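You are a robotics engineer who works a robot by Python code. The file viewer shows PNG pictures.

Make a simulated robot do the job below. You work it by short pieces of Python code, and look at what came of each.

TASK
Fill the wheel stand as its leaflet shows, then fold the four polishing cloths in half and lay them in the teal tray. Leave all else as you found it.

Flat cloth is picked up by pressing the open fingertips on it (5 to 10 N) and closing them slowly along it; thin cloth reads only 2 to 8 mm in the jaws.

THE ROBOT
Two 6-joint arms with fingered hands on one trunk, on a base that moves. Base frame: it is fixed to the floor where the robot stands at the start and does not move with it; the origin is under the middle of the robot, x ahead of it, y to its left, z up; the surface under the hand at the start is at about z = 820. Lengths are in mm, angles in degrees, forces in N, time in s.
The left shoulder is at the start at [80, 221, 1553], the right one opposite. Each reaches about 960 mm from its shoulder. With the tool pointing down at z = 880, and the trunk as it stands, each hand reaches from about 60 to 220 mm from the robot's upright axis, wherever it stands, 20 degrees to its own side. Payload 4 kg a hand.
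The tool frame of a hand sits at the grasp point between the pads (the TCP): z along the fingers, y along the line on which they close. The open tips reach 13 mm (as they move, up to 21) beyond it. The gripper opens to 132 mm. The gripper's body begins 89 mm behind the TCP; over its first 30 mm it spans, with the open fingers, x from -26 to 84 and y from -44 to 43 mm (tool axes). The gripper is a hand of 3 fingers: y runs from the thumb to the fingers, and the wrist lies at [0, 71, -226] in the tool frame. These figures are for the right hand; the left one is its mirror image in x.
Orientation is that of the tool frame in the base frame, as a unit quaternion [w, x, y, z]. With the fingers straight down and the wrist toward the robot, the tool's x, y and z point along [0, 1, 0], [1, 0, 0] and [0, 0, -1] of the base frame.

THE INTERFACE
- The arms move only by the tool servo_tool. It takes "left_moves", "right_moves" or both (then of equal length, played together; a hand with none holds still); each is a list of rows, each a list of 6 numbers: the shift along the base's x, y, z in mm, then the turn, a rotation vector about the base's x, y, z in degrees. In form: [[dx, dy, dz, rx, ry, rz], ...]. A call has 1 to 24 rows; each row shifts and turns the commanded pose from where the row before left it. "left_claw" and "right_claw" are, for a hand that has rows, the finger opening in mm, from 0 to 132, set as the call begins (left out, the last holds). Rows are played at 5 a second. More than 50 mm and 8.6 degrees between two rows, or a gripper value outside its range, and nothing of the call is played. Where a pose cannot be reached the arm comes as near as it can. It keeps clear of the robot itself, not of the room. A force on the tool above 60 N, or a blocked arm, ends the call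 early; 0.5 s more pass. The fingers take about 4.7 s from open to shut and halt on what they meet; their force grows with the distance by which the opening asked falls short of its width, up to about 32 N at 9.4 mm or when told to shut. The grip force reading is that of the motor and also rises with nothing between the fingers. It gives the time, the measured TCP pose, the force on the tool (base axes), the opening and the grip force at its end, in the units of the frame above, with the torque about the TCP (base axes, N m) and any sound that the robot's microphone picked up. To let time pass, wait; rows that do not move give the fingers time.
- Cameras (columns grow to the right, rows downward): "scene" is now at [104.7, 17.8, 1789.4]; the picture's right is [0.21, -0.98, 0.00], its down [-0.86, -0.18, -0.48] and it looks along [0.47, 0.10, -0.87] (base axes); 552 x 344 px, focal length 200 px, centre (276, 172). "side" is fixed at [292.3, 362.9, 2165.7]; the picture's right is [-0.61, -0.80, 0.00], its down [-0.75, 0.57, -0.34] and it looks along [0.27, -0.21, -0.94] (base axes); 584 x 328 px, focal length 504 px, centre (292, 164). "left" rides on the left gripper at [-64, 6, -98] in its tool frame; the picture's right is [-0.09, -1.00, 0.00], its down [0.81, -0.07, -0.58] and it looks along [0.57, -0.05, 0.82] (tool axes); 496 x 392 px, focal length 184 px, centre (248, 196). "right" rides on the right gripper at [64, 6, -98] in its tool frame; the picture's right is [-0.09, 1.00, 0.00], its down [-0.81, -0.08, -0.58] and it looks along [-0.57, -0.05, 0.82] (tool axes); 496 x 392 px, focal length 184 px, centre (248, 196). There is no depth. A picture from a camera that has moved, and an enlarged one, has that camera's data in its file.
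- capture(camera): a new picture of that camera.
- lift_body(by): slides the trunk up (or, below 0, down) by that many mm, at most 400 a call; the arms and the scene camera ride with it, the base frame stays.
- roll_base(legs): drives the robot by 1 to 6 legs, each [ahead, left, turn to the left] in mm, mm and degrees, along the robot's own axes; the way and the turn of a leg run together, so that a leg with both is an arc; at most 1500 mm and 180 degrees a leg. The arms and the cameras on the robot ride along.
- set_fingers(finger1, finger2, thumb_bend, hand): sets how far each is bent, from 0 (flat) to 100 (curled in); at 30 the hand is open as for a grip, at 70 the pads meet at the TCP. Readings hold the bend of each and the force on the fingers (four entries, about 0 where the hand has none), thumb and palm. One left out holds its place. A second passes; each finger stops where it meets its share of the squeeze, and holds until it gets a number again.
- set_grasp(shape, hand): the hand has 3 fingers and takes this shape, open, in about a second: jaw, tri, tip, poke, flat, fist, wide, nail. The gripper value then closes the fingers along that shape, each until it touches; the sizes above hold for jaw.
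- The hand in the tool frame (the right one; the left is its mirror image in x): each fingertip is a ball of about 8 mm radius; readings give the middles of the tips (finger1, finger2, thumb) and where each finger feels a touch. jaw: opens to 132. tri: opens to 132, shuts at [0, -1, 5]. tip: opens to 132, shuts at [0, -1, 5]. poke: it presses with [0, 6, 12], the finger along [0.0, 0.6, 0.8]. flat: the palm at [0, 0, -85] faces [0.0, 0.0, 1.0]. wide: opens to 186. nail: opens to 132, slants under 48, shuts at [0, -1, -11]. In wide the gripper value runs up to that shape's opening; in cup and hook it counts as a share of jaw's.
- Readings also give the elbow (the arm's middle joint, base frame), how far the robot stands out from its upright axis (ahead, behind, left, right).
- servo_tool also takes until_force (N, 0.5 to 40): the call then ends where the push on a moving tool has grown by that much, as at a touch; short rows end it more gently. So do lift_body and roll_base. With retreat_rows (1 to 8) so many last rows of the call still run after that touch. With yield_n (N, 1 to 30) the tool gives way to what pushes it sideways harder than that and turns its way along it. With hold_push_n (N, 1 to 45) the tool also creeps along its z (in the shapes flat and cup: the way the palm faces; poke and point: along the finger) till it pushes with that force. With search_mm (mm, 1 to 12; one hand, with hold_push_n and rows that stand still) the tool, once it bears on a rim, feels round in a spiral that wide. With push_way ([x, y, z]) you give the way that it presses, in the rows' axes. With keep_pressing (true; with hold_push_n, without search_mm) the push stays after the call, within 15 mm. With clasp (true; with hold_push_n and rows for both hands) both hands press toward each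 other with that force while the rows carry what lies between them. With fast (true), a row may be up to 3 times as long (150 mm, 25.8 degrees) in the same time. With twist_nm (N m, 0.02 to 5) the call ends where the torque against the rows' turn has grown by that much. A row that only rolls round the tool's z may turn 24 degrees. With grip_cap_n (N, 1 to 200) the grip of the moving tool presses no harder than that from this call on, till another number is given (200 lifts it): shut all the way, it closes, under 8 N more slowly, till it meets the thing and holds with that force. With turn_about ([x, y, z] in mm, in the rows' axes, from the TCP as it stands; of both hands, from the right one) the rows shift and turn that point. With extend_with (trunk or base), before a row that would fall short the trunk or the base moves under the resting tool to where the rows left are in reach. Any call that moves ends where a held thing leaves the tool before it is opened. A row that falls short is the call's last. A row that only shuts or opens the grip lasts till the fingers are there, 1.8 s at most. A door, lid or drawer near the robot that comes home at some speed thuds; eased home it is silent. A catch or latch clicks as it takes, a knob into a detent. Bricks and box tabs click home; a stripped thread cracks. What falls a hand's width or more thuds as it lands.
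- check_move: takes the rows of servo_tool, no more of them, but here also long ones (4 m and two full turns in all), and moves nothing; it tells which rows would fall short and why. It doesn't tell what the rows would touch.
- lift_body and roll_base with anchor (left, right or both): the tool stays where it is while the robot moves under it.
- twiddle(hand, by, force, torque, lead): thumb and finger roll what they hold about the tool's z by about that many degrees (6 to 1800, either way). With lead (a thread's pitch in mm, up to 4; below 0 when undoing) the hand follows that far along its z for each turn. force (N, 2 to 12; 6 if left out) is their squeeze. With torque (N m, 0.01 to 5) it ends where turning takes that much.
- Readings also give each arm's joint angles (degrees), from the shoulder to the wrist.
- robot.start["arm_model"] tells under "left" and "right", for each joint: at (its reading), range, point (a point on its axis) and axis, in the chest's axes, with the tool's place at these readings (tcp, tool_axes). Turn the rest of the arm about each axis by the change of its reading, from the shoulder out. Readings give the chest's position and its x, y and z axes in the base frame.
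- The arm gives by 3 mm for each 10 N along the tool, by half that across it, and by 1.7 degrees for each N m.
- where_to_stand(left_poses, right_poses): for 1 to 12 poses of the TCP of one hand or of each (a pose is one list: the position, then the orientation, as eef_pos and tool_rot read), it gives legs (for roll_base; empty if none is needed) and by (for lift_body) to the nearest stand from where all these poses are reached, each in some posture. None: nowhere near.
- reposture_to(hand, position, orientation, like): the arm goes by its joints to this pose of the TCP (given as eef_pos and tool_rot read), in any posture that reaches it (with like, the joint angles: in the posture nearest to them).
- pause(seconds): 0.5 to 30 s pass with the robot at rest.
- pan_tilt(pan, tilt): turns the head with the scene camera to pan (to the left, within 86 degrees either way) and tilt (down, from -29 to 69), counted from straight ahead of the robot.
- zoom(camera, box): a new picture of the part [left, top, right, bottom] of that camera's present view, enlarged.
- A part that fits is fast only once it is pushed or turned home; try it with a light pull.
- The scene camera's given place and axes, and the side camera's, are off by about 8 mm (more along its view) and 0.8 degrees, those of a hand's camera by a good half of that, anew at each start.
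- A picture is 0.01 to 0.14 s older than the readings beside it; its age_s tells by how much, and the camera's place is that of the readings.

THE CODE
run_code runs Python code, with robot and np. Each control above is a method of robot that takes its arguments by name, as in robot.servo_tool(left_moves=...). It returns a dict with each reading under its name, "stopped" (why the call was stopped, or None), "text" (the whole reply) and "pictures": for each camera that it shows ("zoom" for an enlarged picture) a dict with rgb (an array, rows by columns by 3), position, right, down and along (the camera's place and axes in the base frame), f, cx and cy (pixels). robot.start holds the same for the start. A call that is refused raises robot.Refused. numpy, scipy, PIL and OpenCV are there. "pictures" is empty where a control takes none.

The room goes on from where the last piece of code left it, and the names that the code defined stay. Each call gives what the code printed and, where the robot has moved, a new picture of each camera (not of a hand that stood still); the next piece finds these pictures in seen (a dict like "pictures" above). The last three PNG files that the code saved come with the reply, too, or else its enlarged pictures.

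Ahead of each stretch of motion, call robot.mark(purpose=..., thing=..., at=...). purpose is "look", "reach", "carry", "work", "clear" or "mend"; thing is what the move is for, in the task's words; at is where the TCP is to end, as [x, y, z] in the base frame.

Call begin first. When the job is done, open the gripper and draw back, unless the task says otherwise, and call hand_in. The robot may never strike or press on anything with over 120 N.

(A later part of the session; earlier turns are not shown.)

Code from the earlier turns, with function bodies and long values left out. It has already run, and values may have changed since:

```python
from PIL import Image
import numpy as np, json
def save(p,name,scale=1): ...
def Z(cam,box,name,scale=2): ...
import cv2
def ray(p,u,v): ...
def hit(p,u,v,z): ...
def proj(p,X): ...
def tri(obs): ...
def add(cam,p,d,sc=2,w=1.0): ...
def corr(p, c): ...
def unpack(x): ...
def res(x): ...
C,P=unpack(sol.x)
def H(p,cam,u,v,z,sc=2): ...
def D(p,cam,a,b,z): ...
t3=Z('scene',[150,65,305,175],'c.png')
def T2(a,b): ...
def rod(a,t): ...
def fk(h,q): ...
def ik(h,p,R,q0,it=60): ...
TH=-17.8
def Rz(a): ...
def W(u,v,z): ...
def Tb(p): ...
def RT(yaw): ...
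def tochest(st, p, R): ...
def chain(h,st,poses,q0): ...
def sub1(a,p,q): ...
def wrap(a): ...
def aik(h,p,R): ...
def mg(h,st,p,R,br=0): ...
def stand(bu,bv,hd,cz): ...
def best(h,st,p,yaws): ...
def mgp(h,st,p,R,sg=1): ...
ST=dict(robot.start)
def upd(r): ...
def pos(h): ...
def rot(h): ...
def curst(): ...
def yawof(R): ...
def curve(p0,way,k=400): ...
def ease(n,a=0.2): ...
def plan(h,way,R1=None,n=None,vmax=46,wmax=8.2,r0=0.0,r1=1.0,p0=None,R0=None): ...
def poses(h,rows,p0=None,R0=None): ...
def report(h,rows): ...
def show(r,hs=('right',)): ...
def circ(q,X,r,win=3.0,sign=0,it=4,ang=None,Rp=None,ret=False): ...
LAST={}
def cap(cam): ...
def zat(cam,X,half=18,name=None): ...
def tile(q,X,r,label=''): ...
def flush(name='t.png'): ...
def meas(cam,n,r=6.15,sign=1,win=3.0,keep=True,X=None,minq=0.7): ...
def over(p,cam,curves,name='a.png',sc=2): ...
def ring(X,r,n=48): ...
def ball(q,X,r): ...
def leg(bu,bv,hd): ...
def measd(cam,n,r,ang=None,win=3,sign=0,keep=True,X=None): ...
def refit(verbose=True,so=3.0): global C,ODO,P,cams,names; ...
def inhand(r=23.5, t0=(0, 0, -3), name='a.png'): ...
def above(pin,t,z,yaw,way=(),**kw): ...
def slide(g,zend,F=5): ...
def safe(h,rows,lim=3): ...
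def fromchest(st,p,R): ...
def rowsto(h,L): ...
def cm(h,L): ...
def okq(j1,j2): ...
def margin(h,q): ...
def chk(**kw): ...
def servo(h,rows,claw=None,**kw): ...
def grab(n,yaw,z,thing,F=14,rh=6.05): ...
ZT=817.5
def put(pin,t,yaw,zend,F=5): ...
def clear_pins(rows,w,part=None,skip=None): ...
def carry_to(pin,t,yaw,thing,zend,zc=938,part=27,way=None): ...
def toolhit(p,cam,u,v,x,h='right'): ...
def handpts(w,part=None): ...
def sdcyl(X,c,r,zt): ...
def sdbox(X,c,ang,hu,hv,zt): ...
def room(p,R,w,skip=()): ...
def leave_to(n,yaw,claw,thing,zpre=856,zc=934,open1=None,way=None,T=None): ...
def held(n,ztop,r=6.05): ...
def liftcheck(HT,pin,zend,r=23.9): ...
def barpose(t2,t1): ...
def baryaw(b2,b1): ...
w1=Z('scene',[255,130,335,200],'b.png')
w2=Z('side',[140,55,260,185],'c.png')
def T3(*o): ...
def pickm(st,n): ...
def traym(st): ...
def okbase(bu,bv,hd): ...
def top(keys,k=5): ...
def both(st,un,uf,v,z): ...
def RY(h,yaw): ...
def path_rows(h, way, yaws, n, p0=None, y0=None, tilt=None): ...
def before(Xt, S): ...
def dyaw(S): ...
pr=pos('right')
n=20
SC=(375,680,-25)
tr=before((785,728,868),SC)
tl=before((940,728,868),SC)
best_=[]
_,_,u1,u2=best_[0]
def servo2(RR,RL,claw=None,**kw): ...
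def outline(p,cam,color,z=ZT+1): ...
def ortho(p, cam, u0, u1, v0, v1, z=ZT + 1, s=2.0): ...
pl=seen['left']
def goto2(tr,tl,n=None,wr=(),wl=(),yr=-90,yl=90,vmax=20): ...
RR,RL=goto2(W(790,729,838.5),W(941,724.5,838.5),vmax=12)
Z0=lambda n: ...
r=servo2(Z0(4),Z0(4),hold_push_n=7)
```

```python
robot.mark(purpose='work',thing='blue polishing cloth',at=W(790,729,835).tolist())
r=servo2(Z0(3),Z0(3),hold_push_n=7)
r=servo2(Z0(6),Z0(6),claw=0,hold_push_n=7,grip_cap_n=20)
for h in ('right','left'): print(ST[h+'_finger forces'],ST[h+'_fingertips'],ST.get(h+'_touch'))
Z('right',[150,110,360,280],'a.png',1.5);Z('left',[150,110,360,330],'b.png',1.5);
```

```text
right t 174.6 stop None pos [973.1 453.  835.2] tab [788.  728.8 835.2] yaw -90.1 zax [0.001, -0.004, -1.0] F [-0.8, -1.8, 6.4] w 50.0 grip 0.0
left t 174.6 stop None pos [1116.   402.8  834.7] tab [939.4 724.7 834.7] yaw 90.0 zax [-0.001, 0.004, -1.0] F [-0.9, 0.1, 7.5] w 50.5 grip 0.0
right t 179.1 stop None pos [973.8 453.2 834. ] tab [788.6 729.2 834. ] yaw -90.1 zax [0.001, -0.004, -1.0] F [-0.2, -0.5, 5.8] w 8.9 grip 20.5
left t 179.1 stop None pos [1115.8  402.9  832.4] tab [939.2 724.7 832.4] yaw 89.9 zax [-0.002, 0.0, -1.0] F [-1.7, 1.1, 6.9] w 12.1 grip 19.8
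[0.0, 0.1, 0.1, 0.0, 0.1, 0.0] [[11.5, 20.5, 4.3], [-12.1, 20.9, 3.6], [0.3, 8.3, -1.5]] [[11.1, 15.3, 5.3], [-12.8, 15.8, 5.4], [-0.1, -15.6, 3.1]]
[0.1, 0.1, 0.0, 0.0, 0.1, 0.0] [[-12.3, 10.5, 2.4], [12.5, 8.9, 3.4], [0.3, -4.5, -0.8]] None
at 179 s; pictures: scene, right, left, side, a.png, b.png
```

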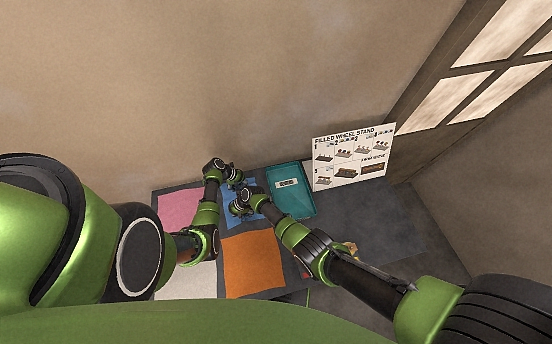

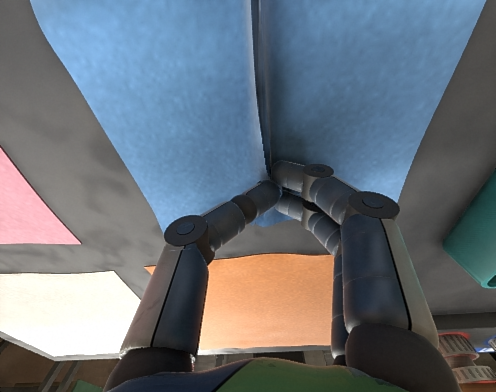

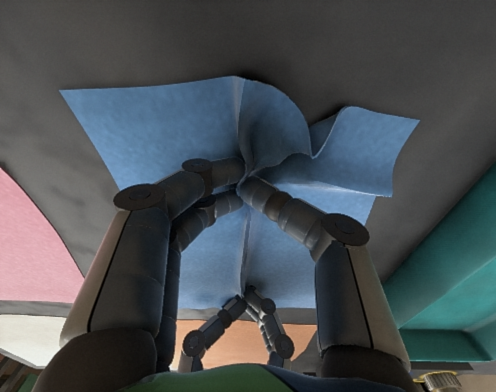

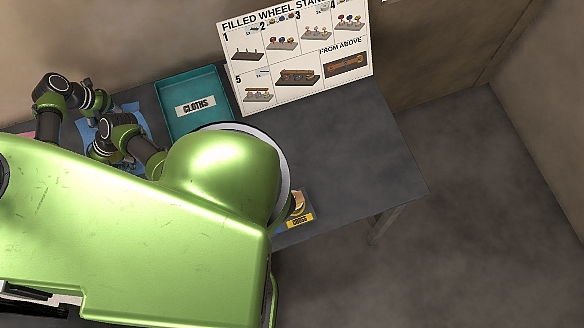

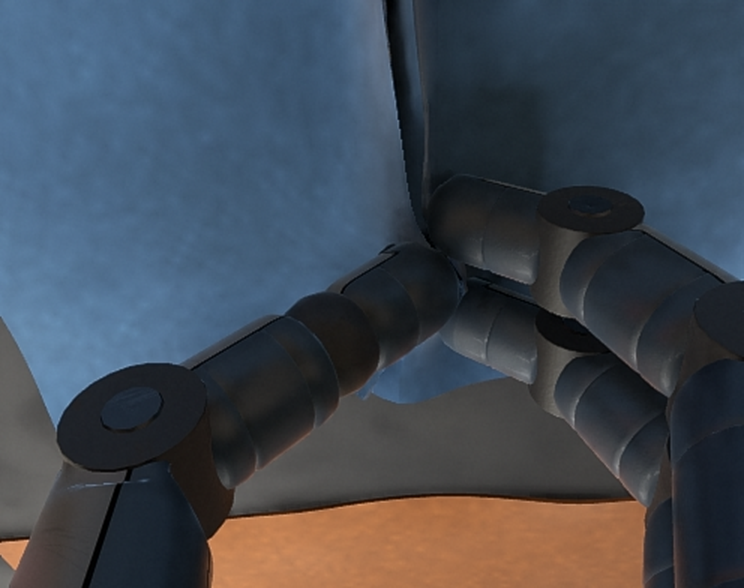

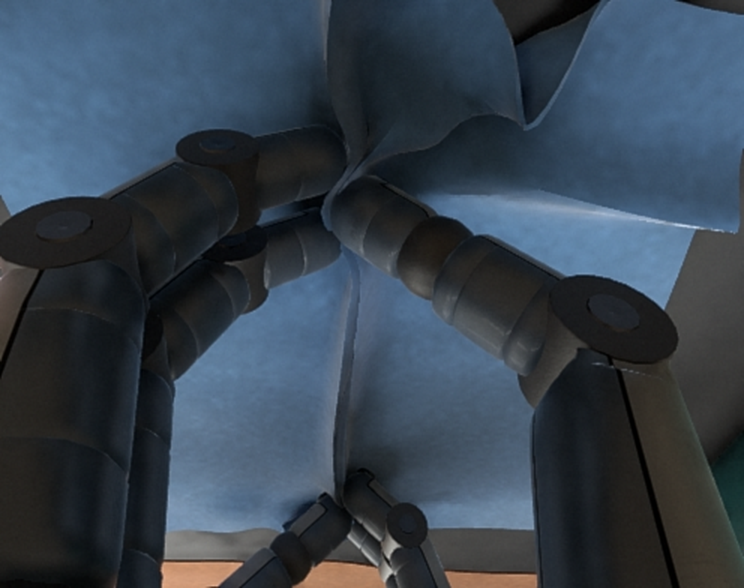

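```python
RR,RL=goto2(W(786,733,962),W(940,720,962),vmax=16);safe('right',RR);safe('left',RL);chk(right=RR,left=RL)
robot.mark(purpose='work',thing='blue polishing cloth',at=W(786,733,962).tolist())
r=servo2(RR,RL)
for h in ('right','left'): print(ST[h+'_finger forces'],ST[h+'_fingertips'])
cap('scene');zat('scene',W(860,728,900),130,'a.png');cap('side');zat('side',W(860,728,900),130,'b.png');save(cap('left'),'c.png',2)
```

```text
right 10 rows, min margin 39 end q [-52.4  15.7  77.8  36.2 -75.9 113.9]
left 10 rows, min margin 24 end q [ 17.8   2.5  94.8  39.6 -91.  100.3]
right t 181.7 stop None pos [972.4 457.1 960.3] tab [786.1 732.5 960.3] yaw -89.7 zax [0.0, 0.002, -1.0] F [3.1, -1.5, -0.4] w 8.1 grip 19.9
left t 181.7 stop None pos [1114.4  398.9  959.4] tab [939.1 720.5 959.4] yaw 90.2 zax [-0.0, -0.002, -1.0] F [-3.9, 1.4, -0.4] w 5.7 grip 19.9
[0.0, 0.1, 0.0, 0.1, 0.1, 0.0] [[11.5, 20.5, 4.3], [-12.1, 20.9, 3.6], [0.3, 8.3, -1.5]]
[0.0, 0.1, 0.1, 0.0, 0.0, 0.1] [[-12.1, 9.4, 4.3], [11.5, 8.0, 3.2], [-0.5, -4.4, 0.2]]
at 183 s; pictures: scene, right, left, side, a.png, b.png, c.png
```

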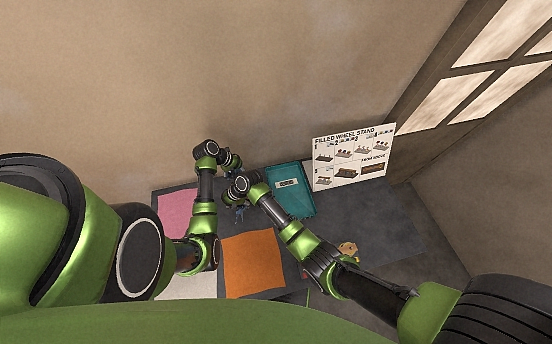

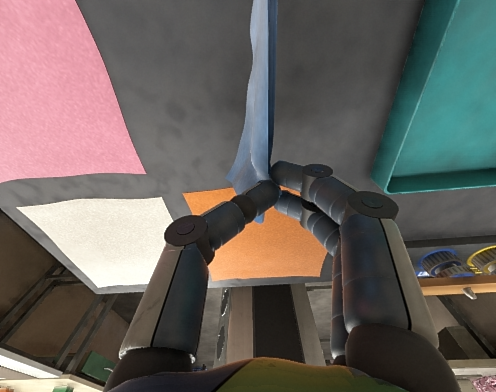

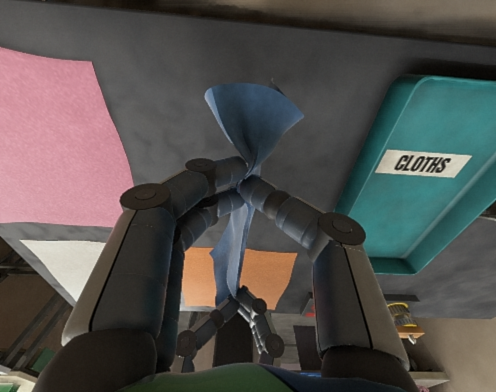

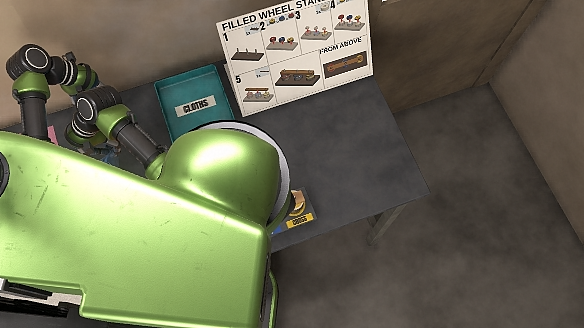

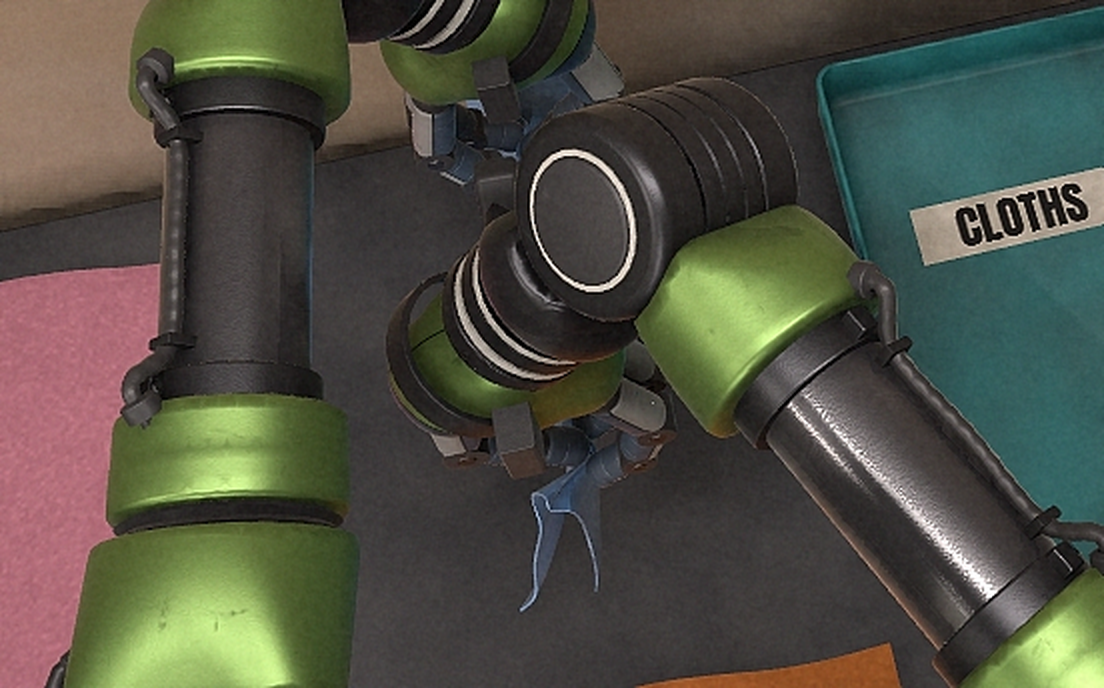

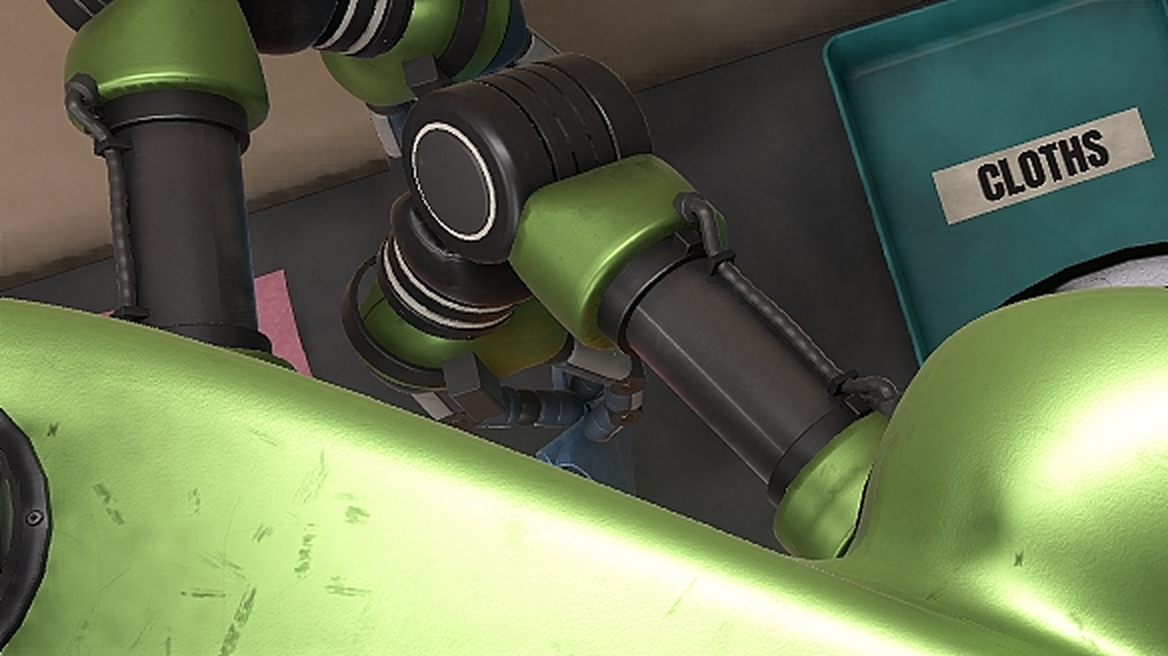

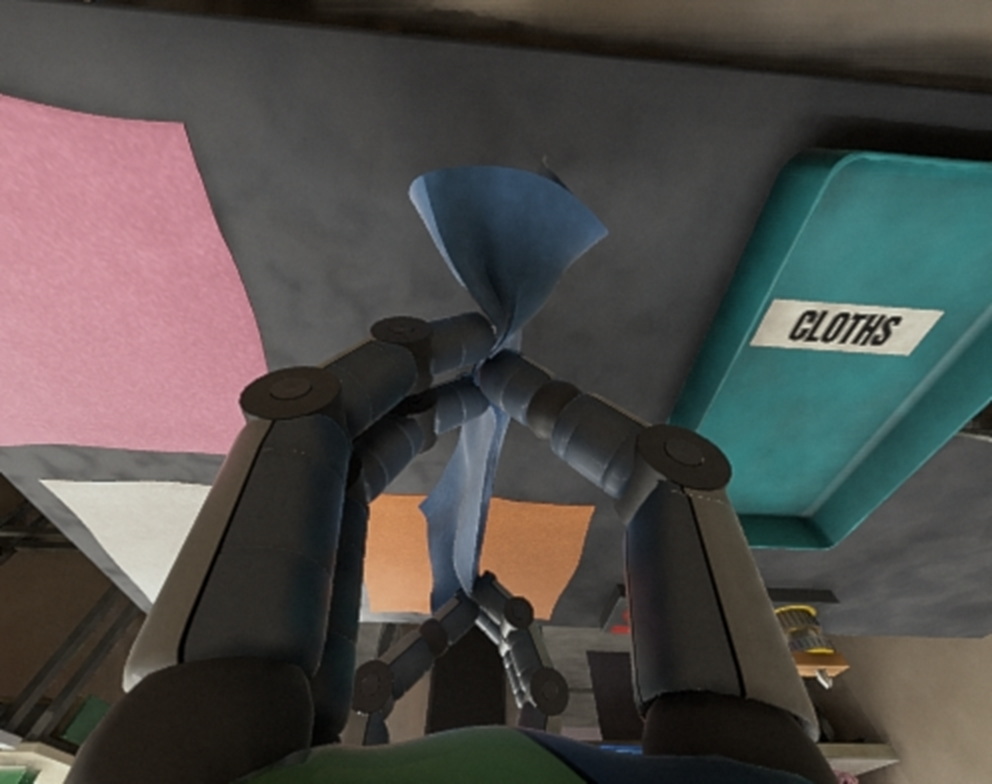

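```python
pr_=cap('right');pl_=cap('left');ps_=cap('scene');zs_=zat('scene',W(860,728,900),130)
print('corner',Tb(tri([(corr(pr_,C['right']),227,179),(pl_,210,252.5),(corr(zs_,C['scene']),261,305)])))
a=ortho(w2,'side',680,1040,350,600,z=857,s=2.5);b=ortho(w1,'scene',680,1040,350,600,z=857,s=2.5)
Image.fromarray(np.hstack([a,b])).save('a.png')
a=ortho(pl_,'left',680,1060,350,600,z=857,s=2.5);b=ortho(pr_,'right',680,1060,350,600,z=857,s=2.5)
Image.fromarray(np.hstack([a,b])).save('b.png')
```

```text
corner [746.3 765.4 862.9]
at 183 s; pictures: a.png, b.png
```

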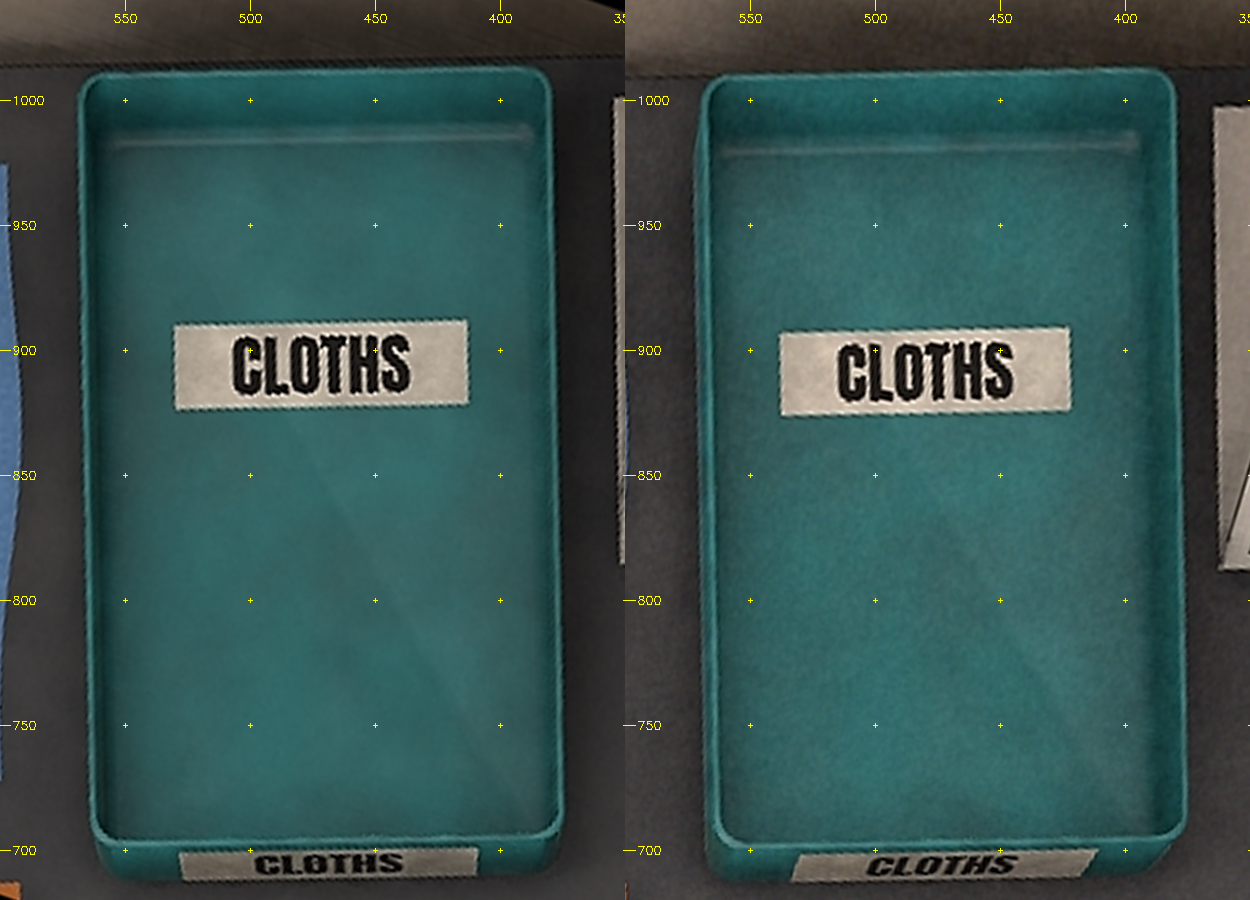

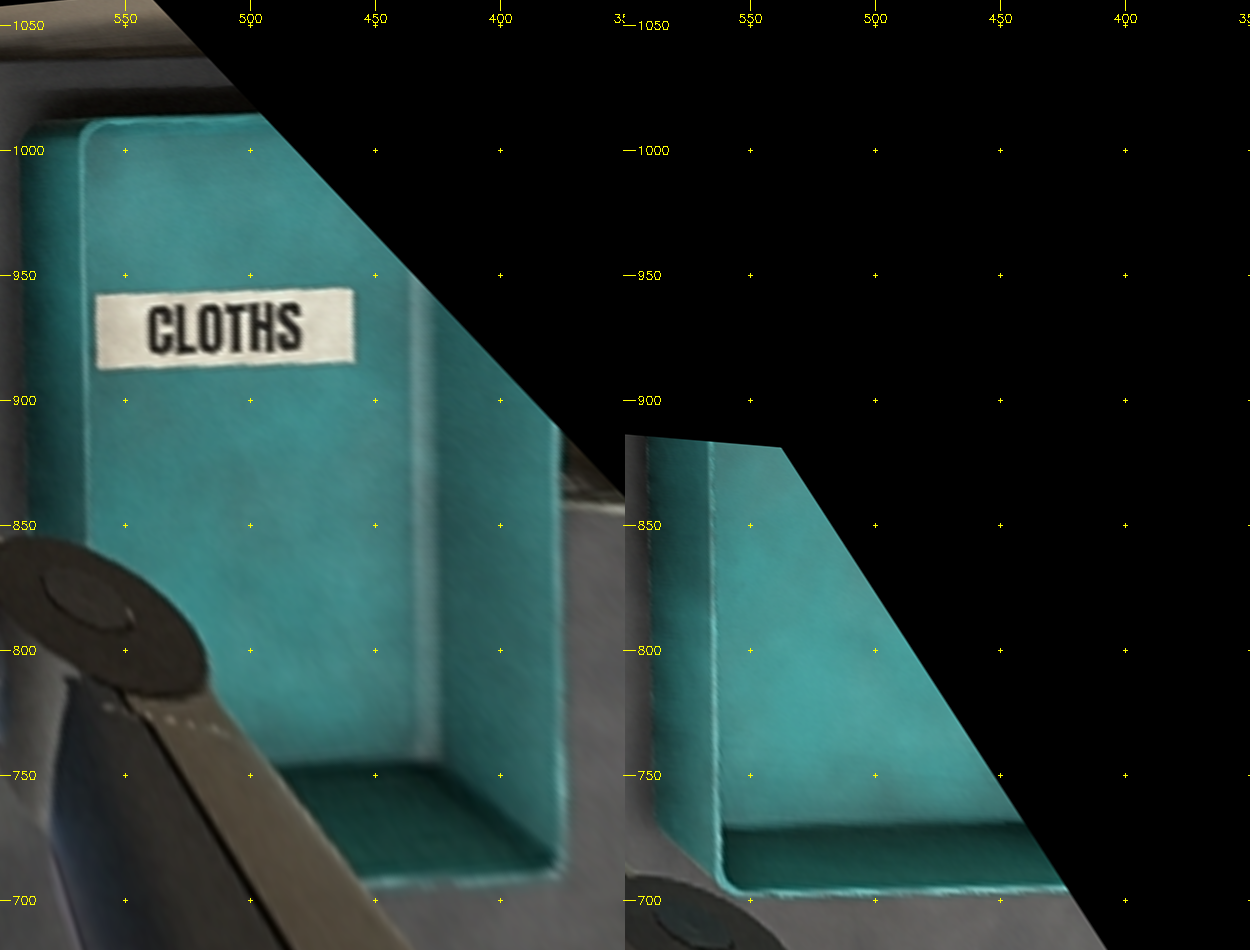

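```python
def pinch_y(h):
    f=np.array(ST[h+'_fingertips']);return ((f[0,1]+f[1,1])/2+f[2,1])/2
def lay_rows(pts,un,uf,n=None,vmax=22):
    # pts: (du, v of the pinch, z of the TCP); tray is turned 0.8 deg
    oR,oL=pinch_y('right'),pinch_y('left')
    wr=[W(un+du,v-1+oR,z) for du,v,z in pts];wl=[W(uf+du,v+1-oL,z) for du,v,z in pts]
    RR,RL=goto2(wr[-1],wl[-1],n=n,wr=wr[:-1],wl=wl[:-1],vmax=vmax)
    safe('right',RR);safe('left',RL);chk(right=RR,left=RL);return RR,RL
UN,UF=774,925.5
RR,RL=lay_rows([(5,640,952),(0,590,944),(0,530,925),(0,480,903),(0,462,893)],UN,UF,vmax=20)
robot.mark(purpose='carry',thing='blue polishing cloth',at=W(UN,450,850).tolist())
r=servo2(RR,RL)
def views(X,half=150):
    cap('scene');zat('scene',X,half,'a.png');save(cap('left'),'b.png',2);save(cap('right'),'c.png',2)
views(W(858,480,850))
```

```text
right 16 rows, min margin 25 end q [-20.1   6.5  78.5  39.8 -89.5  83.1]
left 16 rows, min margin 25 end q [-14.   19.3  61.   36.  -58.2 115.8]
right t 186.3 stop None pos [881.1 215.6 892.7] tab [773.  474.6 892.7] yaw -90.1 zax [0.003, 0.006, -1.0] F [3.3, -0.6, -0.1] w 8.1 grip 19.5
left t 186.3 stop None pos [1021.9  155.   892.4] tab [925.6 460.  892.4] yaw 90.3 zax [0.002, -0.0, -1.0] F [-3.1, 1.1, 0.2] w 5.7 grip 19.9
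at 187 s; pictures: scene, right, left, side, a.png, b.png, c.png
```

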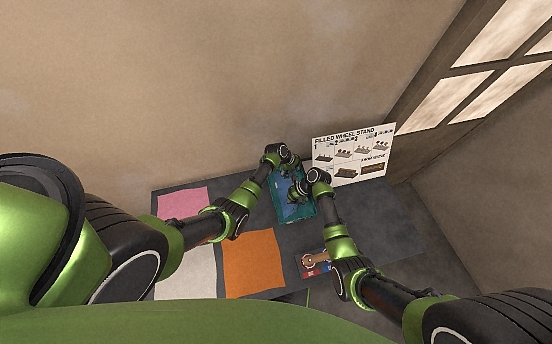

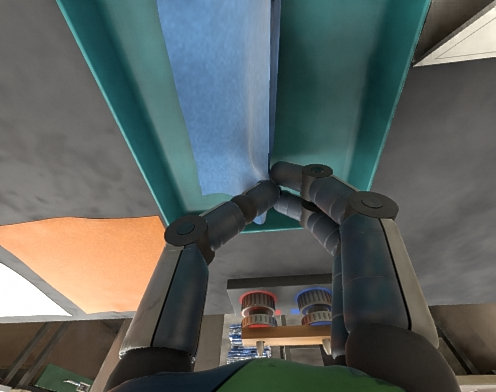

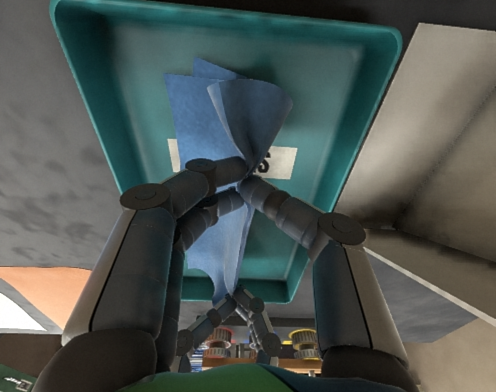

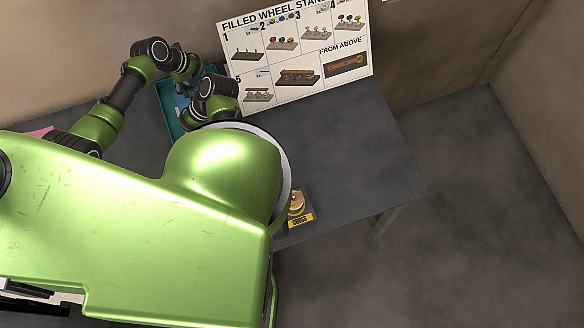

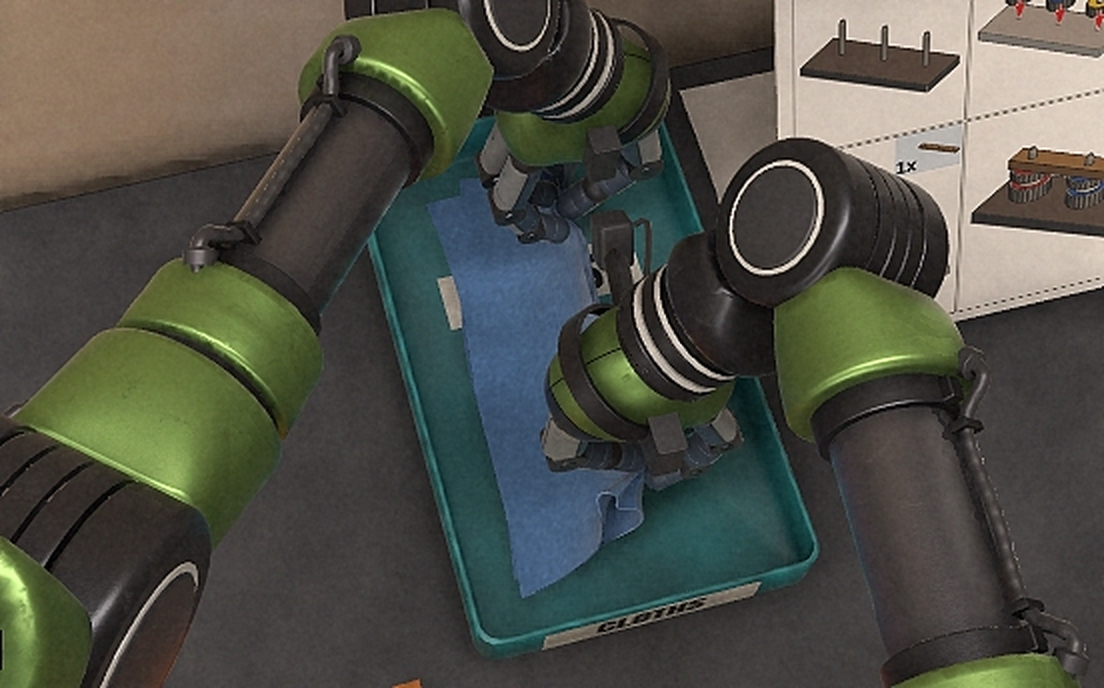

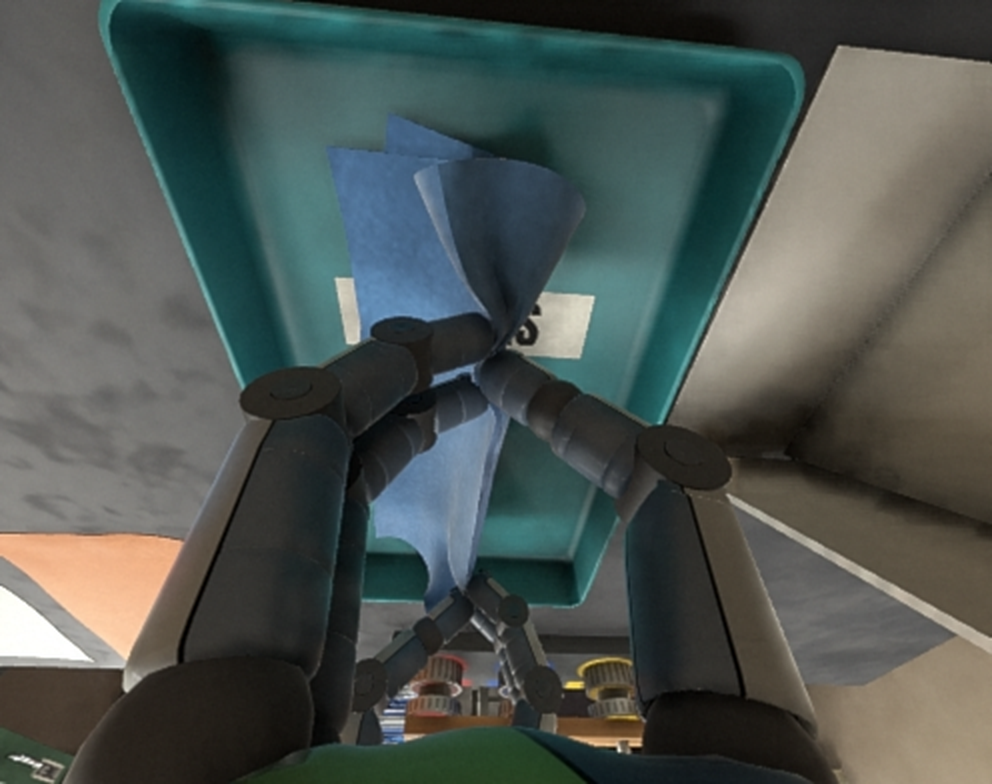

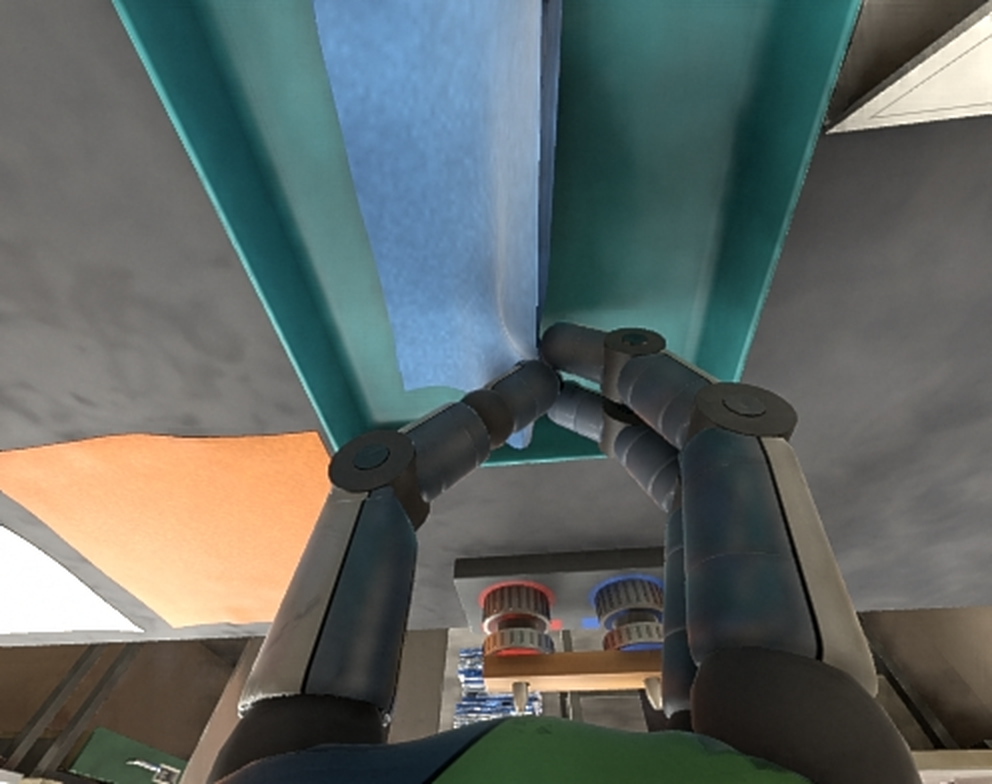

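```python
pr_=LAST['right'];print('edge',[Tb(H(pr_,'right',u,v,823)) for u,v in ((404,390),(316,0))],[Tb(hit(LAST['left'],u/2,v/2,823)) for u,v in ((328,148),(391,115))])
RR,RL=lay_rows([(0,443,872),(0,432,850)],UN+0.5,UF-0.5,vmax=10)
r=servo2(RR,RL)
views(W(858,470,835))
```

```text
edge [array([730.7, 533.5, 823. ]), array([882.2, 525.9, 823. ])] [array([979.1, 529.5, 823. ]), array([991.6, 504.9, 823. ])]
right 6 rows, min margin 26 end q [-16.    9.2  67.7  39.5 -85.8  74.8]
left 6 rows, min margin 38 end q [-16.7  27.5  40.3  41.3 -46.8 108.5]
right t 188.8 stop None pos [873.9 188.1 850.1] tab [774.6 446.2 850.1] yaw -90.1 zax [-0.002, -0.002, -1.0] F [0.1, -0.6, 0.8] w 8.1 grip 20.2
left t 188.8 stop None pos [1013.2  127.6  850.7] tab [925.7 431.2 850.7] yaw 89.7 zax [0.002, -0.0, -1.0] F [-0.8, 0.2, 2.0] w 5.7 grip 19.7
at 189 s; pictures: scene, right, left, side, a.png, b.png, c.png
```

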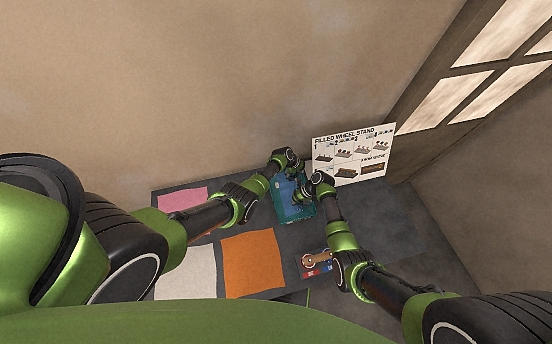

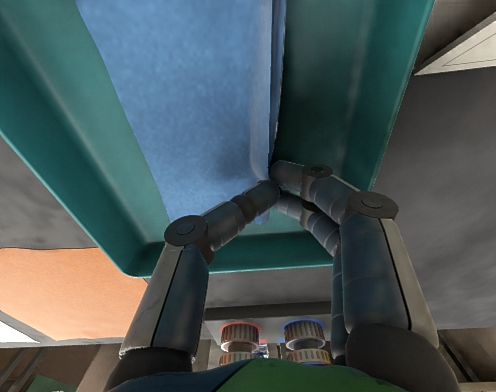

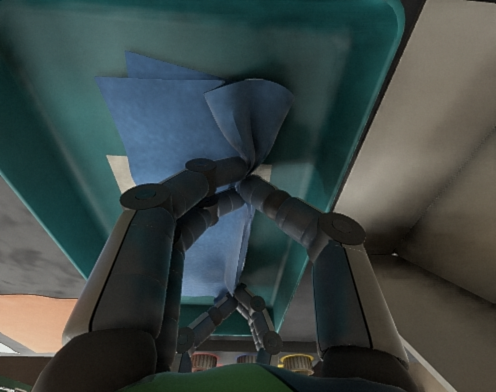

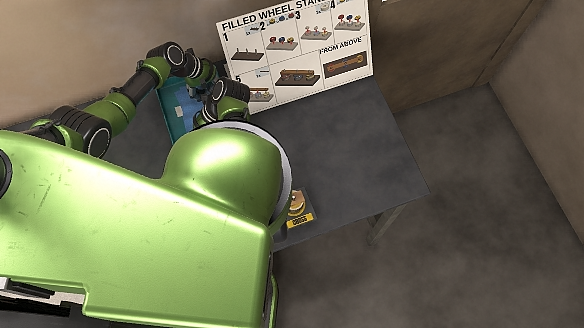

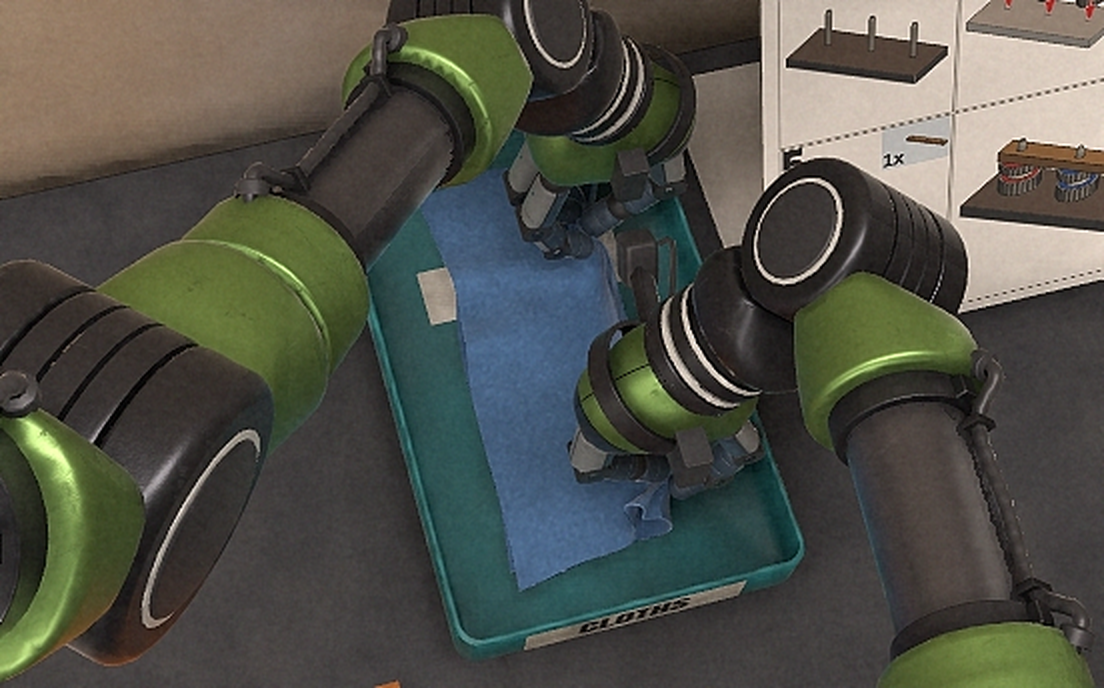

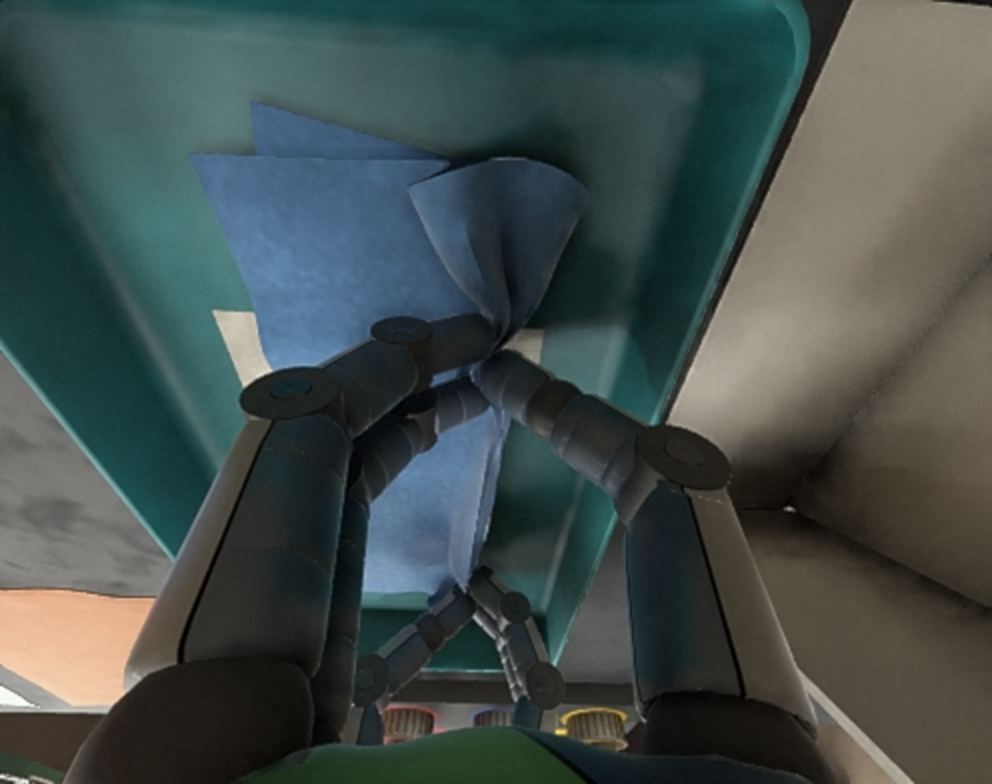

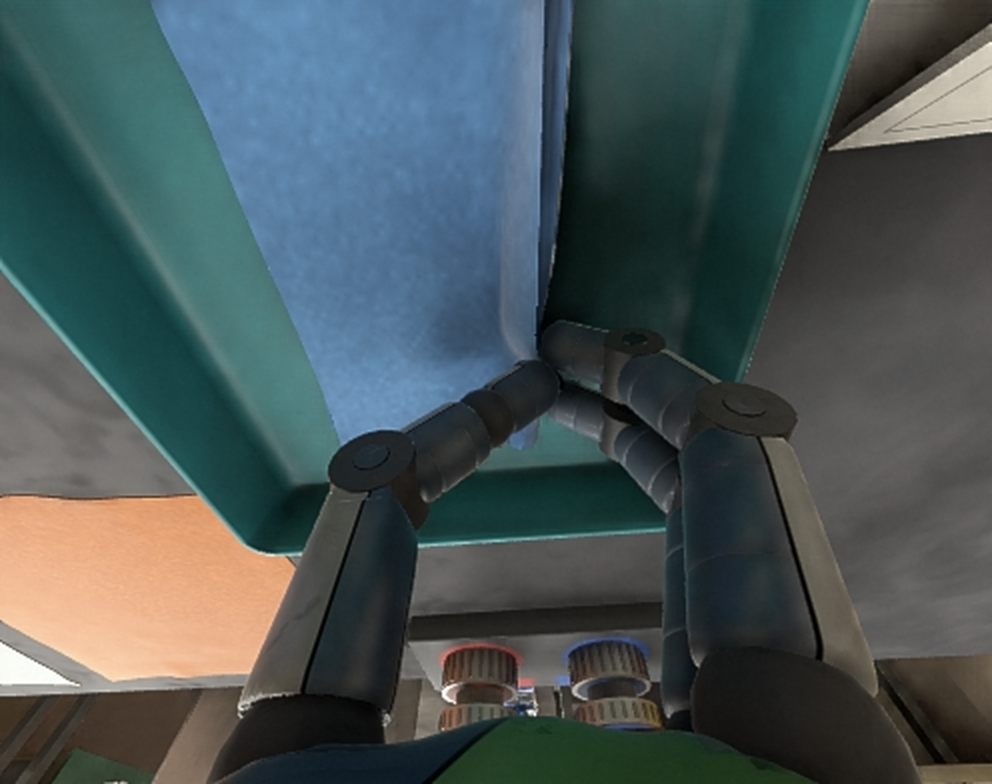

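```python
robot.mark(purpose='clear',thing='blue polishing cloth',at=(pos('right')+[0,0,60]).tolist())
r=servo2(Z0(2),Z0(2),right_claw=42.,left_claw=26.)
RR,RL=goto2(pos('right')+[0,0,62],pos('left')+[0,0,62],vmax=16)
r=servo2(RR,RL)
views(W(858,470,835))
```

```text
right t 190.0 stop None pos [874.1 188.8 850.3] tab [774.5 447.  850.3] yaw -90.1 zax [-0.002, -0.002, -1.0] F [-0.5, -0.2, 0.3] w 41.3 grip 0.0
left t 190.0 stop None pos [1013.9  128.3  850. ] tab [926.1 432.1 850. ] yaw 89.7 zax [0.002, -0.0, -1.0] F [-0.1, -0.2, 0.4] w 26.0 grip 0.1
right t 191.6 stop None pos [873.8 188.8 912.1] tab [774.3 446.9 912.1] yaw -89.7 zax [-0.0, -0.002, -1.0] F [-0.1, -0.1, 0.4] w 41.3 grip 0.1
left t 191.6 stop None pos [1014.1  128.4  912.4] tab [926.3 432.3 912.4] yaw 90.1 zax [0.004, -0.001, -1.0] F [-1.3, -0.7, -0.2] w 26.0 grip 0.0
at 192 s; pictures: scene, right, left, side, a.png, b.png, c.png
```

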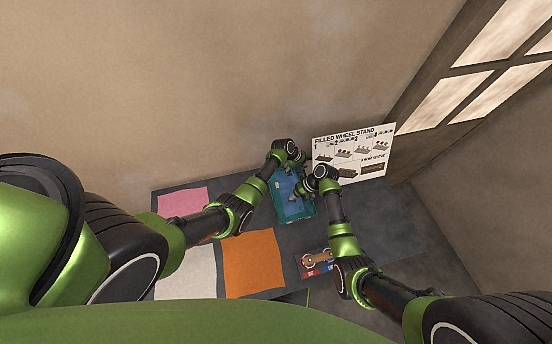

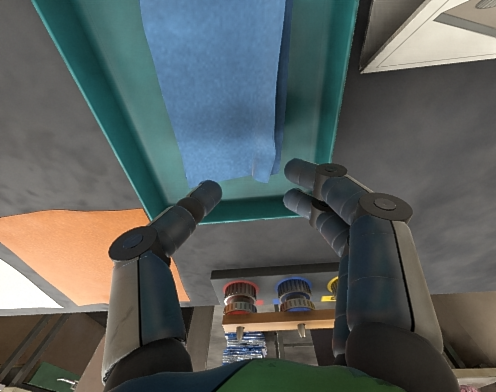

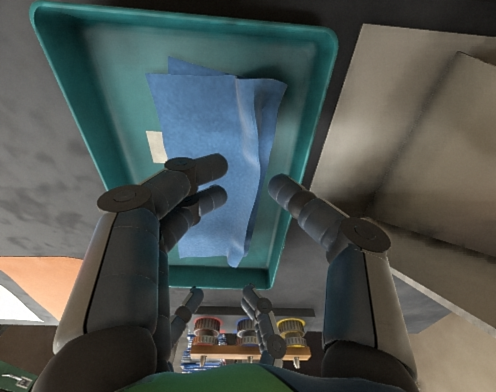

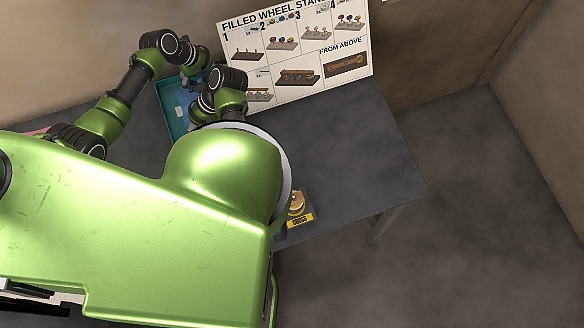

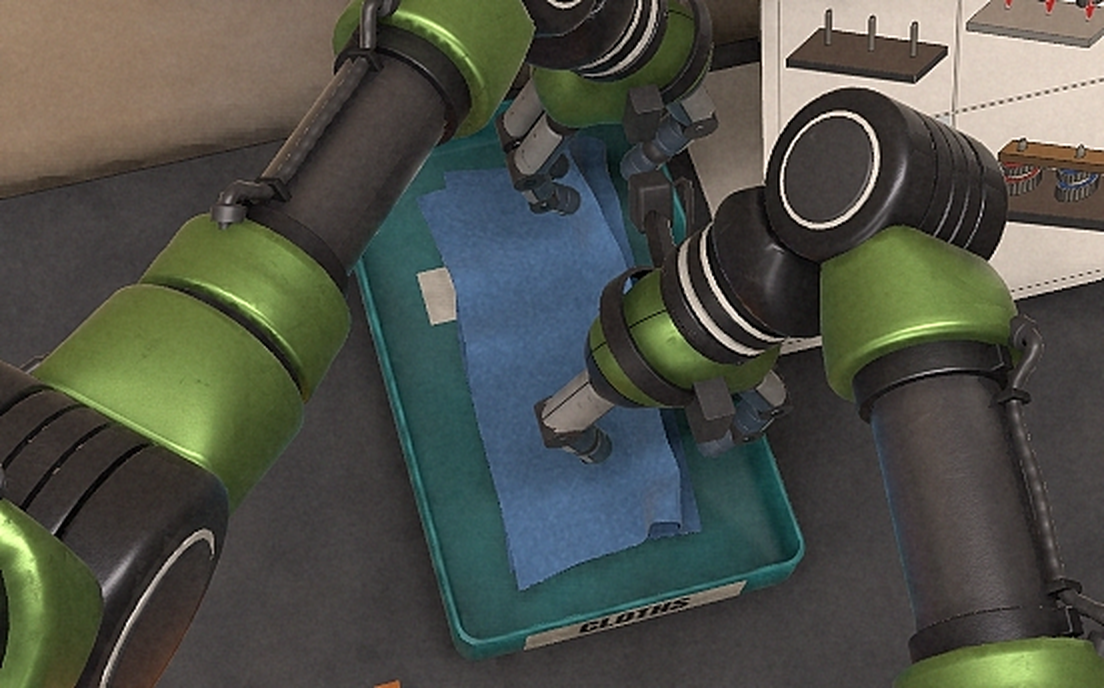

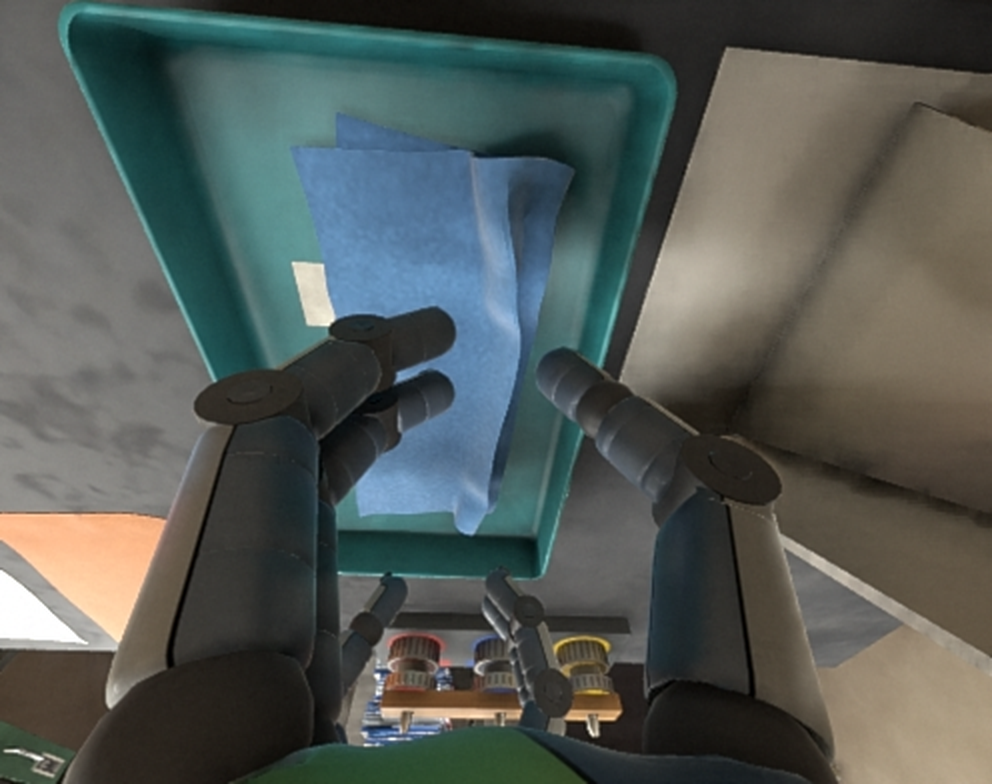

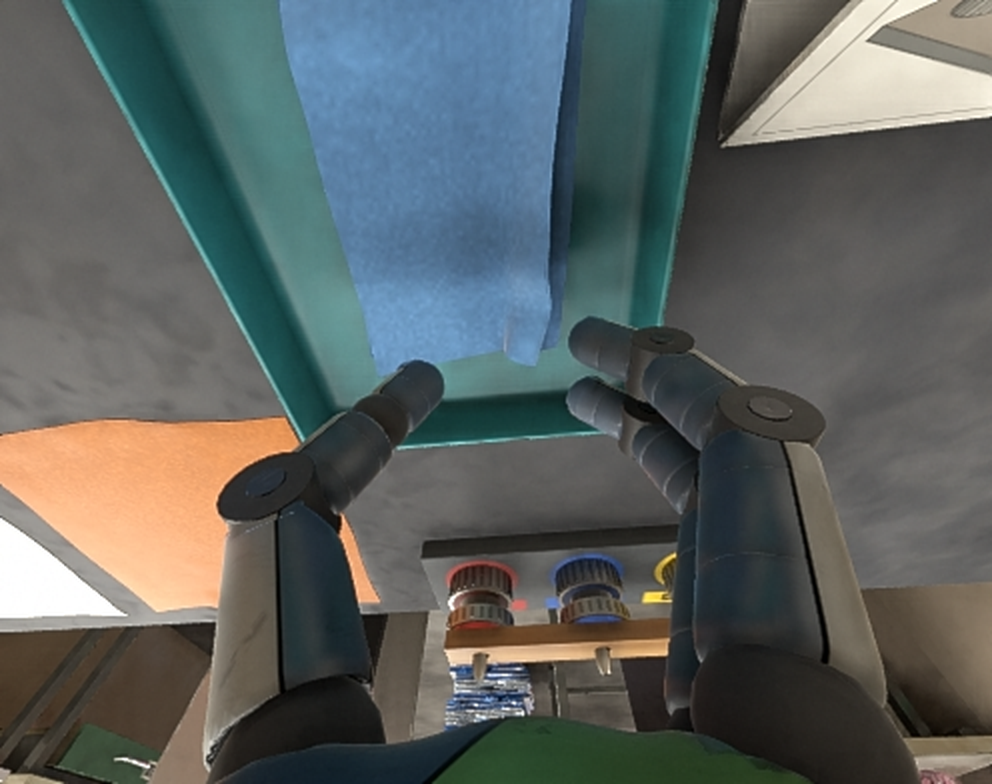

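```python
zs_=zat('scene',W(858,470,830),130)
a=ortho(zs_,'scene',700,1020,370,570,z=824,s=2.2);b=ortho(LAST['left'],'left',700,1020,370,570,z=824,s=2.2);c=ortho(LAST['right'],'right',700,1020,370,570,z=824,s=2.2)
Image.fromarray(np.hstack([a,b,c])).save('a.png')
zat('scene',W(745,440,830),40,'b.png');Z('left',[200,50,310,130],'c.png');
```

```text
at 192 s; pictures: a.png, b.png, c.png
```

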